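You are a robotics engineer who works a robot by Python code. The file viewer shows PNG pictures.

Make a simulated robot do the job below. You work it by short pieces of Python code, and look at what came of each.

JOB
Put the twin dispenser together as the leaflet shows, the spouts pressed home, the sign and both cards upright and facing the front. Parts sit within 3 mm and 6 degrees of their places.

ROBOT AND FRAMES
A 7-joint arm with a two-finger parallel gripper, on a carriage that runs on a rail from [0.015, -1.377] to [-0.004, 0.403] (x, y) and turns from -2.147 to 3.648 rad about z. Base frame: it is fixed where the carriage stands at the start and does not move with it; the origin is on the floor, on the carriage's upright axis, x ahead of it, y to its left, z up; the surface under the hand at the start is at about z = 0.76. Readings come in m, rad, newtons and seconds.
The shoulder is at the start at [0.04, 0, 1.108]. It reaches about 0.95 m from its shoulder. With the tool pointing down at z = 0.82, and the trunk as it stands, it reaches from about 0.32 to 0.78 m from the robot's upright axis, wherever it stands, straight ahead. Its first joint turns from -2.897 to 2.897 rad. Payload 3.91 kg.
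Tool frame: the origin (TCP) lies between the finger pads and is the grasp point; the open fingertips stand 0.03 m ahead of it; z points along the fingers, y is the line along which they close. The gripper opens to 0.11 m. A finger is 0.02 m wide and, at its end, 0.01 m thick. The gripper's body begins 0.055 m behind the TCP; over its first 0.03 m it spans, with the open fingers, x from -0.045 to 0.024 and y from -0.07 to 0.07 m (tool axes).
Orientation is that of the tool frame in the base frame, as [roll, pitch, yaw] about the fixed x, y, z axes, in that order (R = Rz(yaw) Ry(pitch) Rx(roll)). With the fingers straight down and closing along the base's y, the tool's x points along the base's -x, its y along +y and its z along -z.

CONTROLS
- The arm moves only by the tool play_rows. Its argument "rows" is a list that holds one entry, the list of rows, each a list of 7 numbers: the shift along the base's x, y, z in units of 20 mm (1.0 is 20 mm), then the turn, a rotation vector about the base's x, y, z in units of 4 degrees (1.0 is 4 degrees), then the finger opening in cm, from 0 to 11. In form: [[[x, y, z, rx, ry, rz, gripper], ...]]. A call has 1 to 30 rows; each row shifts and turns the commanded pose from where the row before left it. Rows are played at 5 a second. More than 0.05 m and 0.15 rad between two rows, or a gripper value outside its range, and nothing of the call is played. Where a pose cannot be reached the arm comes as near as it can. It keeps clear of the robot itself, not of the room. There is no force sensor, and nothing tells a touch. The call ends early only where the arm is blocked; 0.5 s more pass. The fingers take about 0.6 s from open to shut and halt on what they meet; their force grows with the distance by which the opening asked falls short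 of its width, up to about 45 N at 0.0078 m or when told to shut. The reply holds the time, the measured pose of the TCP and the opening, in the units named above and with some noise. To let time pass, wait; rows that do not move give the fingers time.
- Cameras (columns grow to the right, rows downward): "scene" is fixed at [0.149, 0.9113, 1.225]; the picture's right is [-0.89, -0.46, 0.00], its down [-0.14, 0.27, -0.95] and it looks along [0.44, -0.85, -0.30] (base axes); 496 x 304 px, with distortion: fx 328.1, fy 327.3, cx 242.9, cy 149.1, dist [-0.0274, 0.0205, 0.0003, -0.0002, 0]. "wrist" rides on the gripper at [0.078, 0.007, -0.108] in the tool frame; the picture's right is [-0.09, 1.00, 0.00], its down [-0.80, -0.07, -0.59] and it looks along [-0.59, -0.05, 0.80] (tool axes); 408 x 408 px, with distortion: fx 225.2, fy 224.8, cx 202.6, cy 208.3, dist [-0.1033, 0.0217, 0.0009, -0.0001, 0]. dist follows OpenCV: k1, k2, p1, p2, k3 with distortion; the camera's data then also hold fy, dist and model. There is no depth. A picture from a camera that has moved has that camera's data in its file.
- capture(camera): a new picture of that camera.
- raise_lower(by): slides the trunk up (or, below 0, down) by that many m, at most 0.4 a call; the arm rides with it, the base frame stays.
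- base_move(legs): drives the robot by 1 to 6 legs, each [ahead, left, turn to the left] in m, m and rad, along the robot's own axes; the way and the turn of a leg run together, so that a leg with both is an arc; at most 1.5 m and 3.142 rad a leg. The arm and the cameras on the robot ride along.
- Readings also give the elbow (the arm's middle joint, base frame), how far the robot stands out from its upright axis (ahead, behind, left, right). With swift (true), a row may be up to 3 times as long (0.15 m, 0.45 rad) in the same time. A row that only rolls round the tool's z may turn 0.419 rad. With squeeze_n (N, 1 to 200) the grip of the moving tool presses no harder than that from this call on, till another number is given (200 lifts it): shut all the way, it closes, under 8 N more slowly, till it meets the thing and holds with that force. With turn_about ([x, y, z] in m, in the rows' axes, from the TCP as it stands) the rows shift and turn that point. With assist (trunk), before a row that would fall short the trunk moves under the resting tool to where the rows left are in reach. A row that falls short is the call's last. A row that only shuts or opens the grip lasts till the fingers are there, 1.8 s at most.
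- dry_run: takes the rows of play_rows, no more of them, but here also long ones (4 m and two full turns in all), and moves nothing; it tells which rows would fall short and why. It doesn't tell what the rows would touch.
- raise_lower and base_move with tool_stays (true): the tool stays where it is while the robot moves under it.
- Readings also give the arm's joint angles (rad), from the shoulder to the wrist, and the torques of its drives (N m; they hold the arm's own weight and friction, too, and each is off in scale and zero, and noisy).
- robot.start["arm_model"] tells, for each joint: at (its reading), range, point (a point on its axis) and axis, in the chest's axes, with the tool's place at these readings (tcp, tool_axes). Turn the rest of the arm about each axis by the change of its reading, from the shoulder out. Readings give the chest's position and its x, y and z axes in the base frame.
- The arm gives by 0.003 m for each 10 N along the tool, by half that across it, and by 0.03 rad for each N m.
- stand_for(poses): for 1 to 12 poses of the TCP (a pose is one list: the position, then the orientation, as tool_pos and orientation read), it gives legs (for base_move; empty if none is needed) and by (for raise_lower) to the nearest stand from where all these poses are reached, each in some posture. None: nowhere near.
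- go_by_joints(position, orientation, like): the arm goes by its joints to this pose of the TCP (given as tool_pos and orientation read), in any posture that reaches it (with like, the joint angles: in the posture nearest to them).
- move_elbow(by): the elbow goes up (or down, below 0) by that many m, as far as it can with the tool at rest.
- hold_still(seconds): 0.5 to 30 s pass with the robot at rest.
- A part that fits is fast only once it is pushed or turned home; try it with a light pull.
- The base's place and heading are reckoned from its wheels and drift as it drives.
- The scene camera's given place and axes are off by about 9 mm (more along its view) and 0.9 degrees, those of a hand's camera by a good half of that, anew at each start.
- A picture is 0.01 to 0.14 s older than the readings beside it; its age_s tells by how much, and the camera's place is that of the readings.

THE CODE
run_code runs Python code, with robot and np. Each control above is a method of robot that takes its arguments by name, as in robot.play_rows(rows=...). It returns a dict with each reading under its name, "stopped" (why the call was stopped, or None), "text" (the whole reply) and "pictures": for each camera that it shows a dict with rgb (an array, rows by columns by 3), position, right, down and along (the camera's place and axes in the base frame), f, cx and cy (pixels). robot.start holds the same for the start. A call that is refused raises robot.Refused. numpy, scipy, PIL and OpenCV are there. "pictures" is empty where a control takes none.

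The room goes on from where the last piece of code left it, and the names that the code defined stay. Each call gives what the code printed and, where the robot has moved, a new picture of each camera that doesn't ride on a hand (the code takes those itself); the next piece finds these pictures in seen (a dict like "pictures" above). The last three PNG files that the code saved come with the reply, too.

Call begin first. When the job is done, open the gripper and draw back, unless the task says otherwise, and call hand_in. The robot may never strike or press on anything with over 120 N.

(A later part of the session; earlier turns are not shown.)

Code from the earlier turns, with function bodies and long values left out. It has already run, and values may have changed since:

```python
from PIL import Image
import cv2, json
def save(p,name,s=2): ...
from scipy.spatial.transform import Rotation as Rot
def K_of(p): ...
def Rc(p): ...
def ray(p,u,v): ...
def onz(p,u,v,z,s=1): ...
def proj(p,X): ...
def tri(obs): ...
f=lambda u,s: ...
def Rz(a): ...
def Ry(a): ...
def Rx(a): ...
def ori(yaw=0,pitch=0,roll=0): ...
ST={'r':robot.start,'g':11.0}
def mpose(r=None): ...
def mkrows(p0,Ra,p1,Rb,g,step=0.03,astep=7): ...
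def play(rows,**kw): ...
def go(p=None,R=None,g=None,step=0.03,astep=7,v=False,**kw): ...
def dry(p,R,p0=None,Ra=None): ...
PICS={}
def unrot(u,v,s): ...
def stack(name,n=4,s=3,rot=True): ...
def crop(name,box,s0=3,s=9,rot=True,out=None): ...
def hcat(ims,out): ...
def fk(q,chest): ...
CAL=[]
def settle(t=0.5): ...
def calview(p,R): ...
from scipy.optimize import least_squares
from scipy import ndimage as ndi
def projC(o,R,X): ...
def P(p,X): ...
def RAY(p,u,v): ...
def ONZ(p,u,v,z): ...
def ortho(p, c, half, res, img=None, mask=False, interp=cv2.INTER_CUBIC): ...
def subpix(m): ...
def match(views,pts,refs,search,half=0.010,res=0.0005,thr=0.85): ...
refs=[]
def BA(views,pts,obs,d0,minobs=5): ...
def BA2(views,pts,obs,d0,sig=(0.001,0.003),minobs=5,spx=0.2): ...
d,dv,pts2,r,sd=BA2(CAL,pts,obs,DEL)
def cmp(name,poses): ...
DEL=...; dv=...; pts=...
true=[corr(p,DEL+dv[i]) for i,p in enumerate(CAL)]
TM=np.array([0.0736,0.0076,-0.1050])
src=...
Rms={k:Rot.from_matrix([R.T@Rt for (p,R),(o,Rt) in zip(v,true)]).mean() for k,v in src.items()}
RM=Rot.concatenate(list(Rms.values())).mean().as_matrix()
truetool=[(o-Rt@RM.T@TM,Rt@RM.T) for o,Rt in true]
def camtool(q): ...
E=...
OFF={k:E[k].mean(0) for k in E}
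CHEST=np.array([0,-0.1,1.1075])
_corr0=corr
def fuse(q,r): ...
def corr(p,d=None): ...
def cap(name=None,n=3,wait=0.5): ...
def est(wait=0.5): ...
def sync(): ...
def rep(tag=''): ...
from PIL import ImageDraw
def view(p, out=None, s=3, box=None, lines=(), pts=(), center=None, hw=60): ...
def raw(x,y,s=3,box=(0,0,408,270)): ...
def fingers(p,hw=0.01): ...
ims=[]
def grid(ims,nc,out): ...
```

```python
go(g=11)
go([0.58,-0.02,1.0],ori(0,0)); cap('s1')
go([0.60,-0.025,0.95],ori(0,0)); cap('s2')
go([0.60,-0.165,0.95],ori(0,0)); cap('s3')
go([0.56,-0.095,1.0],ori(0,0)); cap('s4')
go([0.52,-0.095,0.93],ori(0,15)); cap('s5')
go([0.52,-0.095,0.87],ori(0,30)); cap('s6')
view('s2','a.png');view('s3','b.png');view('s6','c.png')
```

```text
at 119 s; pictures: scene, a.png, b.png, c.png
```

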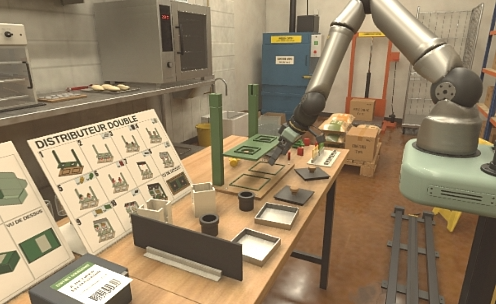

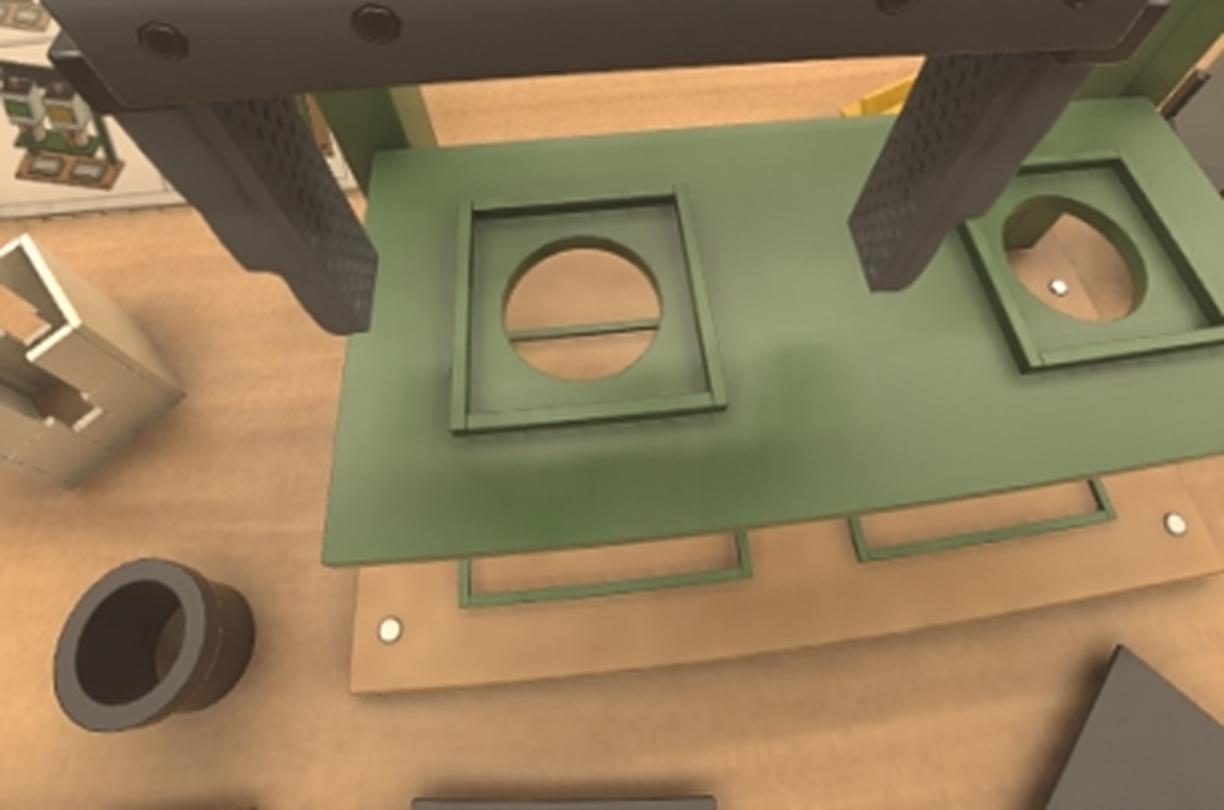

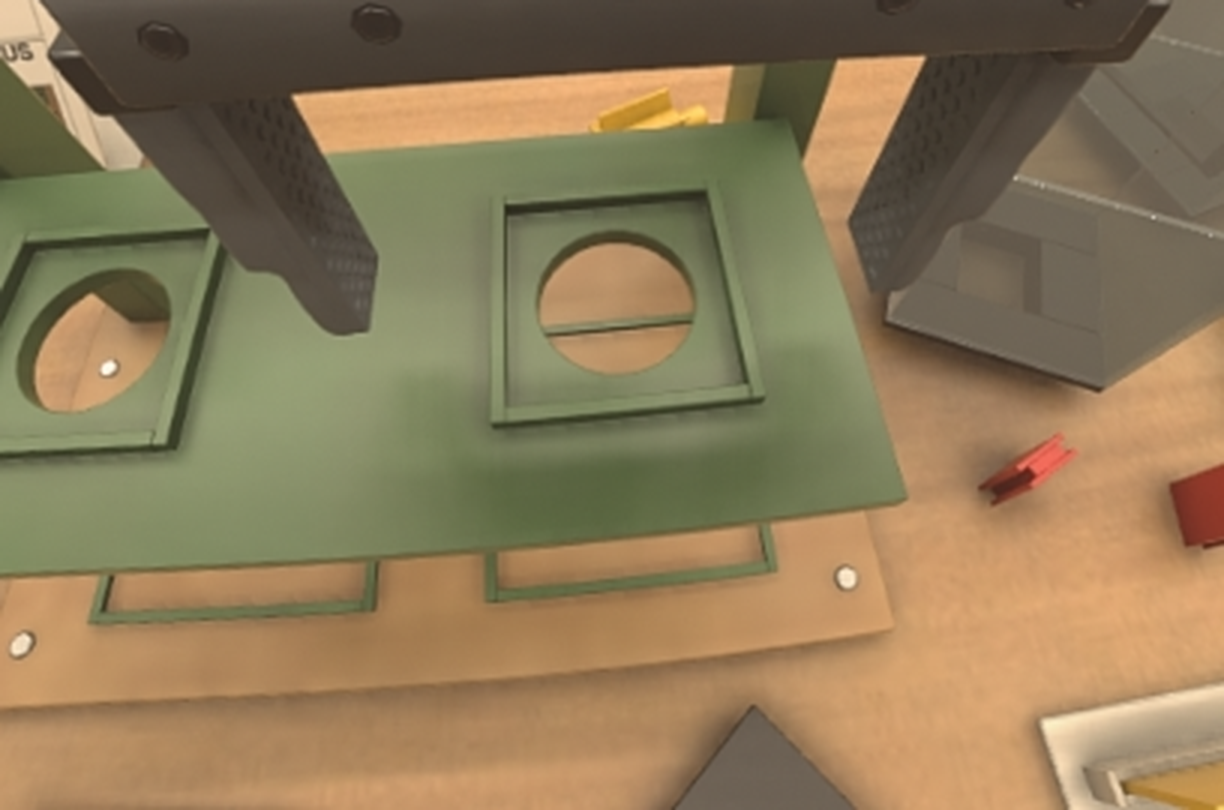

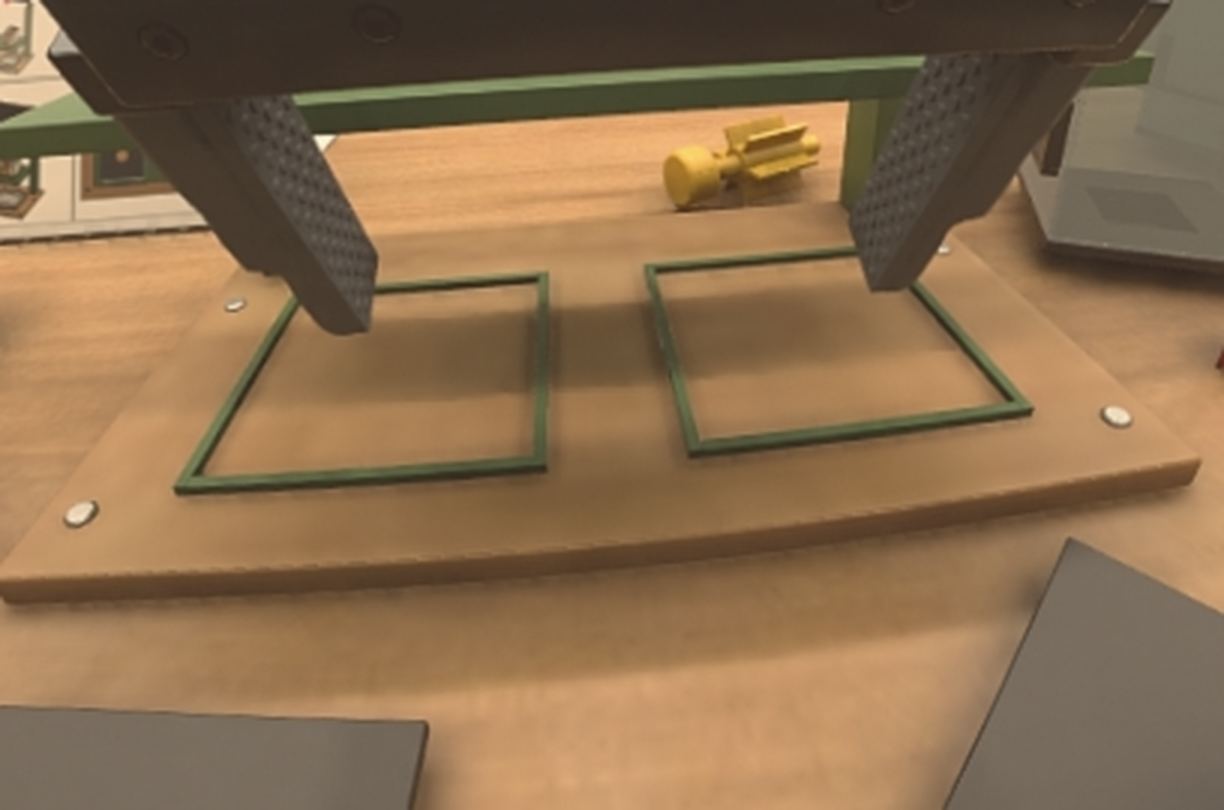

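```python
go([0.47,-0.095,0.93],ori(0,20))
def TRI(*obs,s=3,box=(0,0,408,270)):
    A=np.zeros((3,3));b=np.zeros(3);ob=[]
    for n,x,y in obs:
        p=PICS[n]; u,v=raw(x,y,s,box); o,d=RAY(p,u,v); M=np.eye(3)-np.outer(d,d); w=1; A+=M;b+=M@o; ob.append((p,u,v))
    X=np.linalg.solve(A,b)
    return X,np.round([np.linalg.norm(P(p,[X])[0]-[u,v]) for p,u,v in ob],1)
def Z(n,x,y,z,s=3,box=(0,0,408,270)): return ONZ(PICS[n],*raw(x,y,s,box),z)
print('screw FL',TRI(('s2',390,629),('s3',22,644),('s6',81,513)))
print('screw FR',TRI(('s2',1176,523),('s3',847,577),('s6',1116,415)))
print('screw BL',TRI(('s3',109,368),('s6',235,304)))
print('seatL FL',TRI(('s2',459,607),('s3',88,624),('s6',174,488)))
print('seatL FR',TRI(('s2',752,576),('s3',376,610),('s6',547,465)))
print('seatR FL',TRI(('s2',860,561),('s3',485,602),('s6',689,451)))
print('seatR FR',TRI(('s2',1115,517),('s3',777,571),('s6',1032,408)))
print('frameL FR',TRI(('s2',727,404),('s3',166,445)))
print('frameL BL',TRI(('s2',459,203),('s3',17,235)))
print('frameR FL',TRI(('s2',1030,367),('s3',491,423)))
print('shelf BR',TRI(('s2',1150,97),('s3',789,118)))
print('shelf FR',TRI(('s6',1150,56),('s3',906,497)))
print(Z('s6',549,272,0.7745),Z('s6',644,265,0.7745))
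print('base corner',TRI(('s6',1201,460),('s3',893,628)),TRI(('s6',0,580),('s2',351,691)))
```

```text
screw FL (array([0.54  , 0.0632, 0.7723]), array([0.2, 0.5, 0.7]))
screw FR (array([ 0.5441, -0.2473,  0.7729]), array([0.5, 0.1, 0.7]))
screw BL (array([0.65  , 0.0643, 0.7723]), array([0.5, 0.5]))
seatL FL (array([0.5459, 0.0374, 0.7749]), array([0.4, 0.6, 1.1]))
seatL FR (array([ 0.5476, -0.0715,  0.774 ]), array([0.8, 0.3, 1. ]))
seatR FL (array([ 0.5479, -0.1126,  0.7751]), array([0.5, 0.4, 1. ]))
seatR FR (array([ 0.5494, -0.2208,  0.7752]), array([0.9, 0.4, 0.9]))
frameL FR (array([ 0.5773, -0.05  ,  0.8899]), array([0.1, 0.1]))
frameL BL (array([0.6441, 0.0192, 0.8905]), array([0.1, 0.1]))
frameR FL (array([ 0.5785, -0.132 ,  0.8896]), array([0., 0.]))
shelf BR (array([ 0.6753, -0.2306,  0.8846]), array([0.4, 0.4]))
shelf FR (array([ 0.5525, -0.2314,  0.8843]), array([0.2, 0.2]))
[ 0.6562 -0.0712  0.7745] [ 0.6565 -0.1123  0.7745]
base corner (array([ 0.5248, -0.2609,  0.771 ]), array([0.8, 0.6])) (array([0.5213, 0.0764, 0.7683]), array([1.5, 1. ]))
at 120 s; pictures: scene
```

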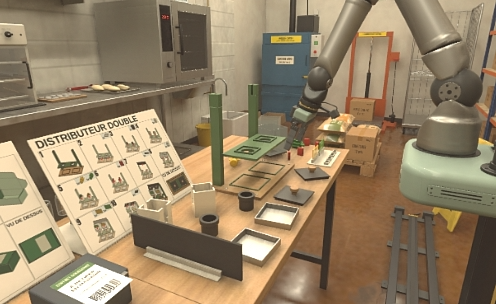

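```python
go([0.47,0.05,0.97],ori(0,0))
go([0.46,0.16,0.93]); cap('t1')
go([0.46,0.29,0.93]); cap('t2')
go([0.41,0.225,0.90]); cap('t3')
go([0.55,0.225,0.95]); cap('t4')
go([0.45,0.3,1.1],ori(0,0))
go([0.36,0.48,1.08],ori(27,0)); q=cap()
S1=robot.capture(camera='scene')['pictures']['scene']
im=Image.fromarray(S1['rgb']); u,v=proj(S1,q['tp']+[0,0,0.06])[0]; box=(int(u-100),max(0,int(v-110)),int(u+100),int(v+80)); im=im.crop(box); im=im.resize((im.width*5,im.height*5),Image.BICUBIC)
dr=ImageDraw.Draw(im)
def sp_(X): 
    uv=proj(S1,np.array(X)@q['tR'].T+q['tp']); return [((a-box[0]+.5)*5,(b-box[1]+.5)*5) for a,b in uv]
for z in np.arange(-0.2,0.04,0.02): dr.line(sp_([[-0.08,0,z],[0.12,0,z]]),fill='cyan' if abs(z)>1e-6 else 'red')
for x in np.arange(-0.08,0.13,0.02): dr.line(sp_([[x,0,-0.2],[x,0,0.03]]),fill='cyan' if abs(x)>1e-6 else 'red')
im.save('c.png'); view('t1','a.png');view('t2','b.png')
```

```text
at 134 s; pictures: scene, c.png, a.png, b.png
```

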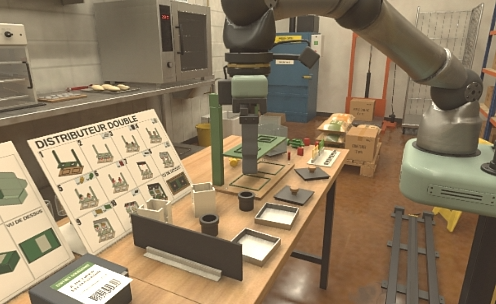

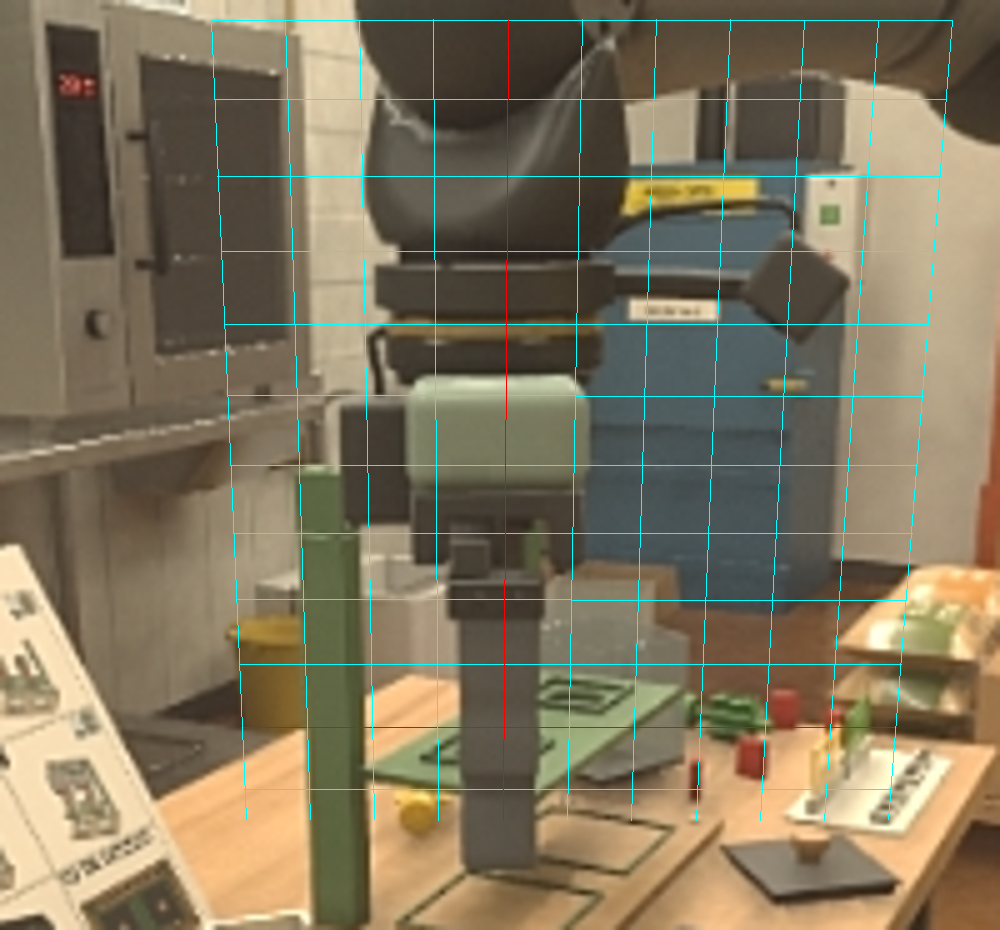

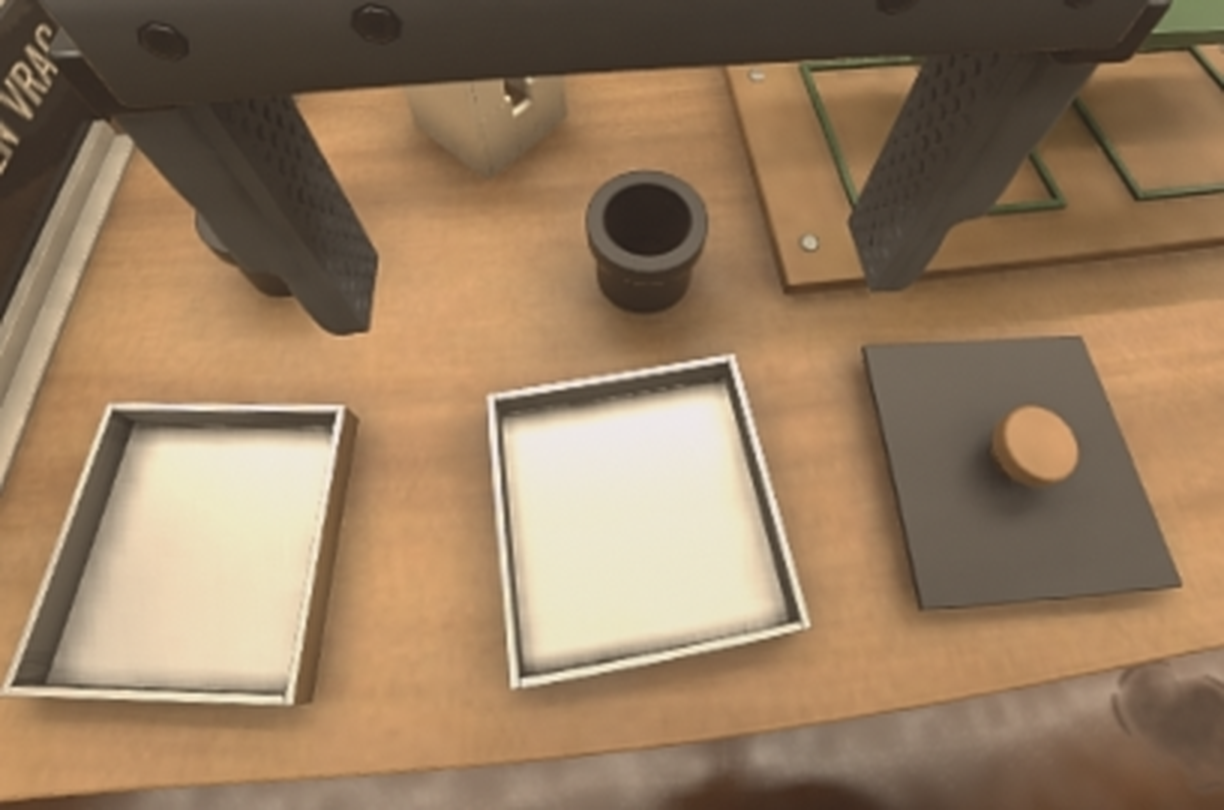

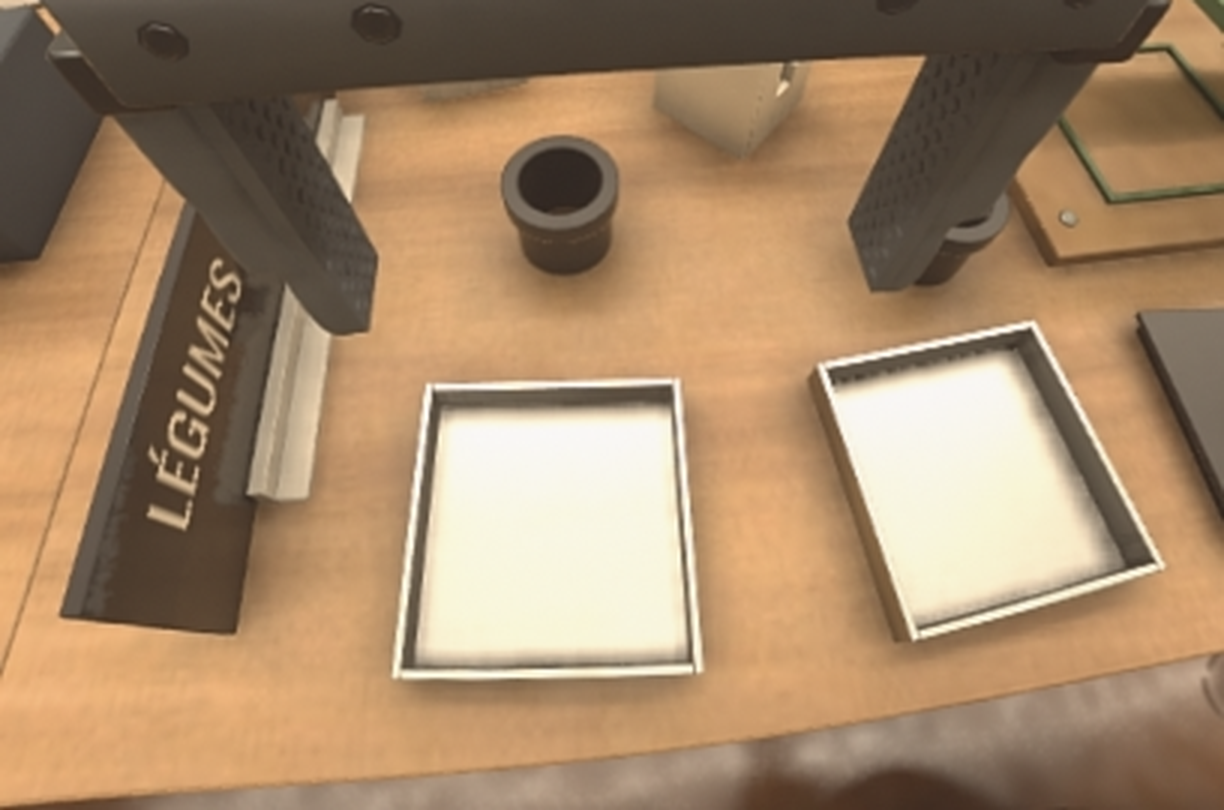

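```python
def sample(p,uv):
    if 'f32' not in p: p['f32']=p['rgb'].astype(np.float32)
    return cv2.remap(p['f32'],uv[...,0].astype(np.float32),uv[...,1].astype(np.float32),cv2.INTER_CUBIC)
def gmask(p):
    if 'mask' in p: return p['mask']
    m=np.ones((408,408),np.uint8)
    cv2.fillPoly(m,[np.array([(0,408),(0,275),(20,258),(36,234),(102,238),(330,250),(400,250),(408,275),(408,408)],np.int32)[:, :]],0)
    cv2.fillPoly(m,[np.array([(0,408),(0,275),(25,250),(100,251),(310,238),(372,232),(408,270),(408,408)],np.int32)],0)
    for sg in(-1,1):
        y=sg*p['g']/2
        for (za,zb,th) in((0.03,0.005,0.011),(0.008,-0.056,0.019)):
            C=np.array([[x,y+sg*t,z] for x in(-0.011,0.011) for t in(-0.0005,th) for z in(za,zb)])@p['tR'].T+p['tp']
            cv2.fillConvexPoly(m,cv2.convexHull(P(p,C).round().astype(np.int32)),0)
    p['mask']=cv2.erode(m,np.ones((3,3),np.uint8)); return p['mask']
def efit(model,x0,views,wins=(3,2,1.5),free=None,verbose=True,chan=None,prior=None):
    # model(x,p) -> list of (points Nx3, tangents Nx3, kind); kind 'e','+','-' (signed edge along normal), 'r' bright ridge, 'd' dark ridge
    x=np.array(x0,float); views=[PICS[v] if isinstance(v,str) else v for v in views]; free=list(range(len(x))) if free is None else list(free)
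    def allp(x): 
        return [np.concatenate([m[0] for m in model(x,p)]) for p in views]
    for w in wins:
        obs=[]; M0=[model(x,p) for p in views]
        for p,M in zip(views,M0):
            X=np.concatenate([m[0] for m in M]); T=np.concatenate([m[1] for m in M]); kd=np.concatenate([[m[2]]*len(m[0]) for m in M])
            uv=P(p,X); t=P(p,X+T*1e-4)-uv; t/=np.linalg.norm(t,axis=1)[:,None]+1e-12; n=np.stack([-t[:,1],t[:,0]],1)
            s=np.arange(-w-2,w+2.01,0.125)
            pr=np.mean([sample(p,uv[:,None]+n[:,None]*s[None,:,None]+t[:,None]*k) for k in(-1,0,1)],0)
            g=ndi.gaussian_filter1d(pr,4,axis=1,order=1)*8; g2=ndi.gaussian_filter1d(pr,8,axis=1,order=2)*64
            wv=np.ones(3)/3 if chan is None else np.array(chan)
            sc=np.where((kd=='e')[:,None],np.linalg.norm(g,axis=2)/1.7,np.where((kd=='r')[:,None],-g2@wv,np.where((kd=='d')[:,None],g2@wv,np.where((kd=='+')[:,None],g@wv,-g@wv))))
            sc=sc[:,16:-16]; ss=s[16:-16]; k=sc.argmax(1); mx=sc.max(1)
            ui=np.clip(uv.round().astype(int),0,407); ok=(k>0)&(k<len(ss)-1)&(mx>2.5)&(gmask(p)[ui[:,1],ui[:,0]]>0)&(uv.min(1)>3)&(uv.max(1)<404)
            obs.append((ok,uv+n*ss[k][:,None],n))
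        def res(y):
            xx=x.copy(); xx[free]=y
            r=np.concatenate([((P(p,X)-o[1])*o[2]).sum(1)[o[0]] for p,X,o in zip(views,allp(xx),obs)])
            return r
        s=least_squares(res,x[free],loss='cauchy',f_scale=0.3,x_scale='jac',diff_step=None); x[free]=s.x
    if verbose: print('fit',np.round(x,4),'n',len(s.fun),'med px',round(float(np.median(abs(s.fun))),2))
    return x
def seg(A,B,kind='e',n=12,m=0.1):
    A=np.array(A,float);B=np.array(B,float);t=np.linspace(m,1-m,n)[:,None]; d=(B-A)/np.linalg.norm(B-A)
    return (A+(B-A)*t,np.tile(d,(n,1)),kind)
def rect(cx,cy,z,yaw,a,b=None):
    b=a if b is None else b
    return np.array([[a,b,0],[a,-b,0],[-a,-b,0],[-a,b,0],[a,b,0]])/2@Rz(yaw).T+[cx,cy,z]
def rsegs(C,kind='e',which=range(4),**k): return [seg(C[i],C[i+1],kind,**k) for i in which]
def circ(cx,cy,z,r,a0=0,a1=360,n=40):
    a=np.radians(np.linspace(a0,a1,n)); return np.stack([cx+r*np.cos(a),cy+r*np.sin(a),np.full(n,z)],1)
def csegs(cx,cy,z,r,kind='e',a0=0,a1=360,n=40):
    a=np.radians(np.linspace(a0,a1,n)); return [(circ(cx,cy,z,r,a0,a1,n),np.stack([-np.sin(a),np.cos(a),0*a],1),kind)]
A=[TRI(('t1',489,396),('t2',818,366))[0],TRI(('t1',735,355),('t2',1035,322))[0],TRI(('t1',809,627),('t2',1164,567))[0],TRI(('t1',512,688),('t2',913,641))[0]];print(np.array(A))
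B=[TRI(('t1',108,405),('t2',427,384))[0],TRI(('t1',345,406),('t2',680,380))[0],TRI(('t1',294,704),('t2',703,672))[0],TRI(('t1',3,692),('t2',393,678))[0]];print(np.array(B))
def init_rect(A):
    A=np.array(A); c=A.mean(0); d=(A[0]+A[1]-A[2]-A[3])/2; e=(A[0]+A[3]-A[1]-A[2])/2
    return [*c,(np.degrees(np.arctan2(d[1],d[0]))+np.degrees(np.arctan2(-e[0],e[1])))/2,np.linalg.norm(d),np.linalg.norm(e)]
TR=[]
for C in(A,B):
    x=init_rect(C); print(np.round(x,4)); x[4]-=0.003;x[5]-=0.003
    TR.append(efit(lambda x,p:rsegs(rect(*x),'r'),x,['t1','t2','t3','t4'],chan=[0,0,1]))
SE=[]
for y in(-0.0168,-0.1665):
    SE.append(efit(lambda x,p:rsegs(rect(*x),'d'),[0.602,y,0.7745,0.75,0.105,0.105],['s5','s6','f11','s4','t1'],chan=[1,0,0]))
view('s6','a.png',lines=[rect(*s) for s in SE]); view('t3','b.png',lines=[rect(*s) for s in TR])
```

```text
[[0.4786 0.2068 0.7748]
 [0.4867 0.1076 0.7765]
 [0.3883 0.1004 0.7773]
 [0.3795 0.1986 0.7757]]
[[0.4837 0.3638 0.7754]
 [0.4778 0.2636 0.7758]
 [0.3786 0.2694 0.7742]
 [0.3847 0.3701 0.7732]]
[0.4333 0.1534 0.7761 4.7073 0.099  0.0991]
fit [0.4335 0.1536 0.7763 4.9333 0.0974 0.0973] n 152 med px 0.19
[ 0.4312  0.3167  0.7747 -3.4438  0.0993  0.1006]
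fit [ 0.4313  0.317   0.775  -3.2569  0.0976  0.098 ] n 140 med px 0.19
fit [ 0.5997 -0.0168  0.7714  0.6994  0.1041  0.1048] n 167 med px 0.27
fit [ 0.6018 -0.1659  0.773   0.375   0.1053  0.1047] n 144 med px 0.33
at 134 s; pictures: a.png, b.png
```

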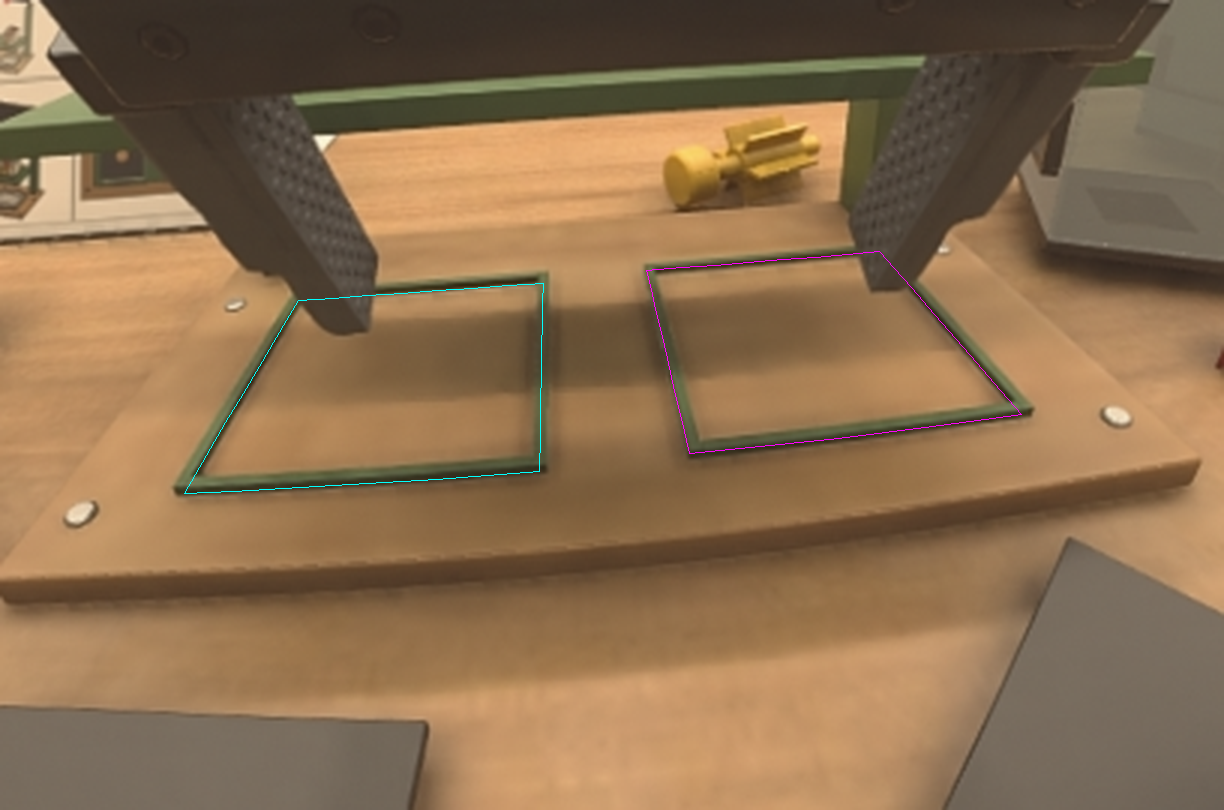

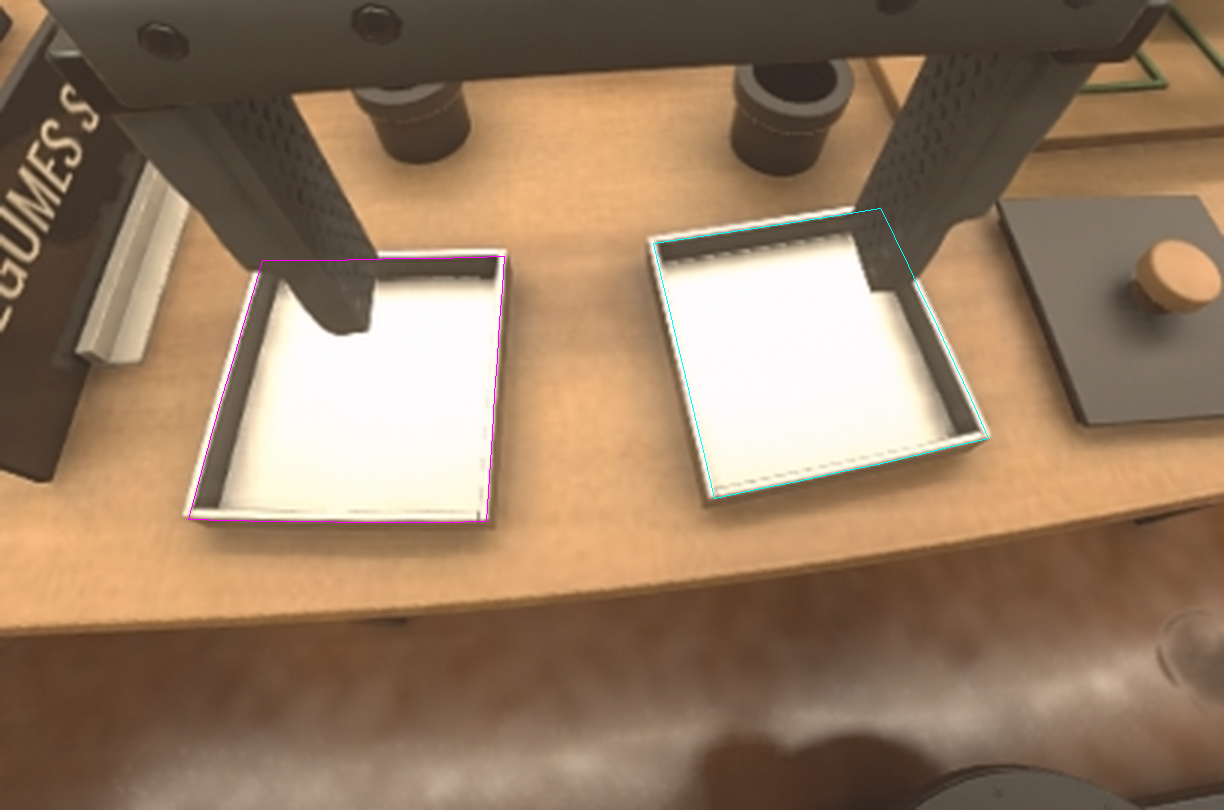

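```python
for n in ['f11','s1','s2','s3','s4','s5','s6','t1','t2','t3','t4']:
    p=PICS[n]; print(n,{k:np.round((v-p['tp'])*1000,1).tolist() for k,v in p['ps'].items()},'cmd',np.round((p['cp']-p['tp'])*1000,1), np.round(Rot.from_matrix(p['tR']@p['cR'].T).as_rotvec()*1000,1), np.round(Rot.from_matrix(_corr0(p)[1]@p['R'].T).as_rotvec()*1000,1))
for k in(0,1):
  for n in ['t1','t2','t3','t4']:
    x=TR[k].copy(); x[2]=0.776; print(n,end=' '); efit(lambda x,p:rsegs(rect(*x),'r'),x,[n],chan=[0,0,1],free=[0,1,3,4,5])
```

```text
f11 {'read': [0.4, -0.0, 0.3], 'fk': [-0.7, -0.2, -0.7], 'cam': [0.3, 0.2, 0.4]} cmd [ 0.1 -0.4  1.3] [-1.8 -4.8  1.4] [-0.3  0.2  0.2]
s1 {'read': [0.5, -0.3, 0.3], 'fk': [-0.3, -0.3, -0.1], 'cam': [-0.1, 0.4, -0.1]} cmd [ 1.   0.1 -0.2] [-0.6 -0.8  1.1] [ 0.2  0.3 -0.1]
s2 {'read': [0.9, -0.9, 0.1], 'fk': [-1.3, 0.6, -1.0], 'cam': [0.4, 0.2, 0.8]} cmd [ 1.1  0.7 -0.3] [ 0.1 -0.8  1.8] [-0.3 -0.  -0.2]
s3 {'read': [-0.2, -0.2, 0.0], 'fk': [-0.6, -0.2, -0.0], 'cam': [0.6, 0.3, -0.0]} cmd [ 0.3  1.1 -1. ] [-0.6 -1.2  1. ] [-0.3  0.   0. ]
s4 {'read': [1.3, -0.7, -0.4], 'fk': [-0.2, 0.5, 0.1], 'cam': [-0.8, 0.1, 0.2]} cmd [ 1.3 -2.  -0.7] [-0.8 -1.4  1.9] [-0.5  0.3 -0.1]
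s5 {'read': [-0.1, -0.3, 0.0], 'fk': [-0.3, 0.5, 0.5], 'cam': [0.3, -0.2, -0.4]} cmd [ 1.6  0.5 -0.2] [-1.1  1.3  0. ] [-0.2 -0.7 -0.6]
s6 {'read': [0.3, -0.3, 0.4], 'fk': [-0.6, 0.3, 0.2], 'cam': [0.3, -0.0, -0.4]} cmd [-0.4  0.4  0.4] [-3.5  0.9  0.3] [ 0.  -0.3  0.3]
t1 {'read': [0.5, -0.2, -0.1], 'fk': [-0.9, 0.9, -0.4], 'cam': [0.4, -0.6, 0.3]} cmd [ 1.1  2.5 -0.1] [-4.3 -1.4 -1.2] [-0.5 -0.9  0. ]
t2 {'read': [0.3, -0.3, 0.3], 'fk': [-1.5, 0.5, -0.5], 'cam': [1.0, -0.2, 0.2]} cmd [1.1 0.3 0.2] [-3.4 -0.6 -1.8] [-0.5  0.2 -0.8]
t3 {'read': [0.6, -0.1, -0.3], 'fk': [-1.8, -0.1, -0.1], 'cam': [1.0, 0.2, 0.3]} cmd [-2.5 -0.8 -0.1] [-3.9 -2.5 -2.3] [-0.6 -0.4 -0.9]
t4 {'read': [0.6, -0.0, -0.1], 'fk': [-0.3, 0.6, -0.0], 'cam': [-0.2, -0.5, 0.1]} cmd [ 1.9 -1.6  0.3] [-3.5 -1.  -1.3] [-0.6  0.4  0.4]
t1 fit [0.4333 0.1535 0.776  4.9561 0.0973 0.0973] n 48 med px 0.02
t2 fit [0.4338 0.1532 0.776  5.0079 0.0978 0.0979] n 48 med px 0.01
t3 fit [0.4352 0.1541 0.776  4.9077 0.0979 0.0979] n 41 med px 0.01
t4 fit [0.4557 0.1556 0.776  4.8489 0.0527 0.0973] n 36 med px 0.01
t1 fit [ 0.431   0.3162  0.776  -3.1351  0.0972  0.0973] n 48 med px 0.01
t2 fit [ 0.4316  0.3169  0.776  -3.2563  0.0978  0.0979] n 48 med px 0.03
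t3 fit [ 0.4331  0.3176  0.776  -3.1844  0.0979  0.0979] n 39 med px 0.02
t4 fit [ 0.3842  0.3185  0.776  -3.1025  0.1917  0.0973] n 18 med px 0.12
at 134 s; pictures: none, as the robot has not moved
```

```python
def vp(p,d):
    return {'o':p['o']+d[:3],'R':Rot.from_rotvec(d[3:6]).as_matrix()@p['R']}
def efit(model,x0,views,wins=(3,2,1.5),free=None,verbose=True,chan=None,pv=None,ret=False,thr=2.5):
    x=np.array(x0,float); views=[PICS[v] if isinstance(v,str) else v for v in views]; free=list(range(len(x))) if free is None else list(free)
    nv=len(views); D=np.zeros((nv,6)); nf=len(free)
    for w in wins:
        obs=[]
        for p,d in zip(views,D):
            M=model(x,p); c=vp(p,d)
            X=np.concatenate([m[0] for m in M]); T=np.concatenate([m[1] for m in M]); kd=np.concatenate([[m[2]]*len(m[0]) for m in M])
            uv=P(c,X); t=P(c,X+T*1e-4)-uv; t/=np.linalg.norm(t,axis=1)[:,None]+1e-12; n=np.stack([-t[:,1],t[:,0]],1)
            s=np.arange(-w-2,w+2.01,0.125)
            pr=np.mean([sample(p,uv[:,None]+n[:,None]*s[None,:,None]+t[:,None]*k) for k in(-1,0,1)],0)
            g=ndi.gaussian_filter1d(pr,3,axis=1,order=1)*8; g2=ndi.gaussian_filter1d(pr,8,axis=1,order=2)*64
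            wv=np.ones(3)/3 if chan is None else np.array(chan)
            sc=np.where((kd=='e')[:,None],np.linalg.norm(g,axis=2)/1.7,np.where((kd=='r')[:,None],-g2@wv,np.where((kd=='d')[:,None],g2@wv,np.where((kd=='+')[:,None],g@wv,np.where((kd=='c')[:,None],abs(g@wv),-g@wv)))))
            sc=sc[:,16:-16]; ss=s[16:-16]; k=sc.argmax(1); mx=sc.max(1)
            ui=np.clip(uv.round().astype(int),0,407); ok=(k>0)&(k<len(ss)-1)&(mx>thr)&(gmask(p)[ui[:,1],ui[:,0]]>0)&(uv.min(1)>3)&(uv.max(1)<404)&(kd!='x')
            kk=np.clip(k,1,len(ss)-2); ii=np.arange(len(k)); a,b,c_=sc[ii,kk-1],sc[ii,kk],sc[ii,kk+1]; ds=np.clip(0.5*(a-c_)/(a-2*b+c_-1e-9),-.5,.5)*0.125
            obs.append((ok,uv+n*(ss[k]+ds)[:,None],n))
        def pts_(xx): return [np.concatenate([m[0] for m in model(xx,p)]) for p in views]
        def rv(i,X,d): o=obs[i]; return ((P(vp(views[i],d),X)-o[1])*o[2]).sum(1)[o[0]]
        for it in range(8):
            Xs=pts_(x); rs=[rv(i,Xs[i],D[i]) for i in range(nv)]; r=np.concatenate(rs); off=np.cumsum([0]+[len(a) for a in rs])
            if it==0 or it==4:
                J=np.zeros((len(r),nf+(6*nv if pv else 0)))
                for j,k in enumerate(free):
                    xx=x.copy(); xx[k]+=1e-6; X2=pts_(xx); J[:,j]=(np.concatenate([rv(i,X2[i],D[i]) for i in range(nv)])-r)/1e-6
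                if pv:
                    for i in range(nv):
                        for k in range(6):
                            d=D[i].copy(); d[k]+=1e-6; J[off[i]:off[i+1],nf+6*i+k]=(rv(i,Xs[i],d)-rs[i])/1e-6
            sc_=max(0.25,(1.5 if w==wins[0] and it<3 else 0)); wt=1/(1+(r/sc_)**2)/0.4**2
            H=J.T@(J*wt[:,None]); gr=J.T@(wt*r)
            if pv:
                W=np.r_[np.zeros(nf),np.tile([pv[0]**-2]*3+[pv[1]**-2]*3,nv)]; H=H+np.diag(W); gr=gr+W*np.r_[np.zeros(nf),D.ravel()]
            dx=-np.linalg.solve(H+np.diag(1e-6*np.diag(H)+1e-3),gr); x[free]+=dx[:nf]
            if pv: D+=dx[nf:].reshape(-1,6)
    sd=np.sqrt(np.diag(np.linalg.inv(H+np.diag(1e-6*np.diag(H)+1e-3))))
    if verbose: print('fit',np.round(x,4),'n',len(r),'med px',round(float(np.median(abs(r))),2),('sd*1e3 '+str(np.round(sd[:nf]*1000,2))) if verbose==2 else '')
    return (x,D) if ret else x
def occl(o,X,boxes):
    # boxes: (centre,yaw,half) ; True where the ray from o to X is cut
    hit=np.zeros(len(X),bool)
    for c,yaw,h in boxes:
        R=Rz(yaw); a=(o-np.array(c))@R; d=(X-o)@R; d=np.where(abs(d)<1e-9,1e-9,d)
        t0=(-np.array(h)-a)/d; t1=(np.array(h)-a)/d; lo=np.minimum(t0,t1).max(1); hi=np.maximum(t0,t1).min(1)
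        hit|=(lo<hi)&(lo<1-0.003/np.linalg.norm(d,axis=1))&(hi>0)
    return hit
def hide(M,p,boxes):
    out=[]
    for X,T,k in M:
        h=occl(p['o'],X,boxes)
        # keep the order of the points
        i=0
        while i<len(X):
            j=i
            while j<len(X) and h[j]==h[i]: j+=1
            out.append((X[i:j],T[i:j],'x' if h[i] else k)); i=j
    return out
def ridge(p,c,yaw,a,b,w,z0,h,kind='e',toponly=False):
    M=[]; ol=(p['o']-[c[0],c[1],0])@Rz(yaw)
    for i,(nx,ny,half) in enumerate([(1,0,a/2),(0,-1,b/2),(-1,0,a/2),(0,1,b/2)]):
        d=ol[0]*nx+ol[1]*ny
        for inner in(1,0):
            facing=(d<half) if inner else (d>half+w)
            z=z0 if facing and not toponly else z0+h
            C=rect(c[0],c[1],z,yaw,a+(0 if inner else 2*w),b+(0 if inner else 2*w)); M.append(seg(C[i],C[i+1],kind,n=8,m=0.15))
    return M
FN='fx fy yaw zb sx sy a w h zs xf xb hw rh fa fb fw fh'.split()
F=np.array([0.6115,-0.0909,0.75,0.772,-0.009,0.075,0.102,0.003,0.003,0.8845,-0.061,0.062,0.14,0.0205,0.060,0.062,0.0035,0.006])
def FW(x,y,z=0,F_=None):
    F_=F if F_ is None else F_
    return np.array([F_[0],F_[1],z])+Rz(F_[2])@np.array([x,y,0])
USE={'seat':1,'shelf':1,'hole':1,'frame':1}
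EXTRA=[]
def frame_model(x,p):
    fx,fy,yaw,zb,sx,sy,a,w,h,zs,xf,xb,hw,rh,fa,fb,fw,fh=x; M=[]; M2=[]
    for sg in(1,-1):
        if USE['seat']: M+=ridge(p,FW(sx,sg*sy,0,x),yaw,a,a,w,zb,h,'c')
        c=FW(0,sg*sy,0,x)
        if USE['hole']:
            an=np.degrees(np.arctan2(p['o'][1]-c[1],p['o'][0]-c[0])); M2+=csegs(c[0],c[1],zs,rh,'c',an-70,an+70,14)+csegs(c[0],c[1],zs,rh,'e',an+130,an+230,8)
        if USE['frame']: M2+=ridge(p,c,yaw,fa,fb,fw,zs,fh,'e',toponly=True)
    c=FW((xf+xb)/2,0,0,x); C=rect(c[0],c[1],zs,yaw,xb-xf,2*hw)
    ol=(p['o']-c)@Rz(yaw)
    for i,(nx,ny,half) in enumerate([(1,0,(xb-xf)/2),(0,-1,hw),(-1,0,(xb-xf)/2),(0,1,hw)]):
        M2.append(seg(C[i],C[i+1],'e' if ol[0]*nx+ol[1]*ny>half else 'c',n=20 if nx else 10,m=0.1))
    cb=FW((F[10]+F[11])/2,0,F[9]-0.004)
    return hide(hide(M,p,[(cb,F[2],[0.064,0.143,0.005])])+M2,p,EXTRA)
def showM(p,M,**k):
    if isinstance(p,str): p=PICS[p]
    return view(p,lines=[(m[0],'cyan') for m in M if m[2]!='x' and len(m[0])>1],**k)
FV=['s1','s2','s3','s4','s5','s6','f11']
F,D=efit(frame_model,F,FV,wins=(2.5,1.5,1.2,1.0),chan=[1,-0.6,0],pv=(0.0007,0.001),ret=True,verbose=2)
print(dict(zip(FN,np.round(F,4)))); print(D*1000)
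def apply(p,d):
    q=dict(p); q.update(vp(p,d)); q['tR']=q['R']@RM.T; q['tp']=q['o']-q['tR']@TM; return q
for n,i,o in(('s2',1,'a.png'),('s5',4,'b.png')):
    q=apply(PICS[n],D[i]); showM(q,frame_model(F,q),out=o,s=4)
```

```text
fit [ 0.6118 -0.091   0.7864  0.7724 -0.01    0.075   0.1008  0.0043  0.0028  0.8849 -0.0629  0.0617  0.14    0.0222  0.062   0.0618  0.0031  0.0054] n 1192 med px 0.11 sd*1e3 [ 0.5   0.29 29.67  0.83  0.11  0.21  0.31  0.08  0.17  0.53  0.19  0.21  0.4   0.07  0.2   0.19  0.05  0.09]
{'fx': np.float64(0.6118), 'fy': np.float64(-0.091), 'yaw': np.float64(0.7864), 'zb': np.float64(0.7724), 'sx': np.float64(-0.01), 'sy': np.float64(0.075), 'a': np.float64(0.1008), 'w': np.float64(0.0043), 'h': np.float64(0.0028), 'zs': np.float64(0.8849), 'xf': np.float64(-0.0629), 'xb': np.float64(0.0617), 'hw': np.float64(0.14), 'rh': np.float64(0.0222), 'fa': np.float64(0.062), 'fb': np.float64(0.0618), 'fw': np.float64(0.0031), 'fh': np.float64(0.0054)}
[[ 0.3154  0.043   0.3687 -0.3126  0.1967  0.0875]
 [-0.2678 -0.3763  0.2787 -0.4795 -0.2106 -0.2629]
 [-0.1052 -0.2703 -0.2614 -0.2     0.0256  0.5003]
 [ 0.303  -0.4351 -0.1312  0.0676  0.29   -0.4864]
 [ 0.0413  0.2815  0.1581  0.6678 -0.692   0.2478]
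 [-0.2872  0.799  -0.0556  0.4419 -0.7483  0.1506]
 [ 0.0005 -0.0418 -0.3573 -0.0745 -0.2639 -0.0009]]
at 134 s; pictures: a.png, b.png
```

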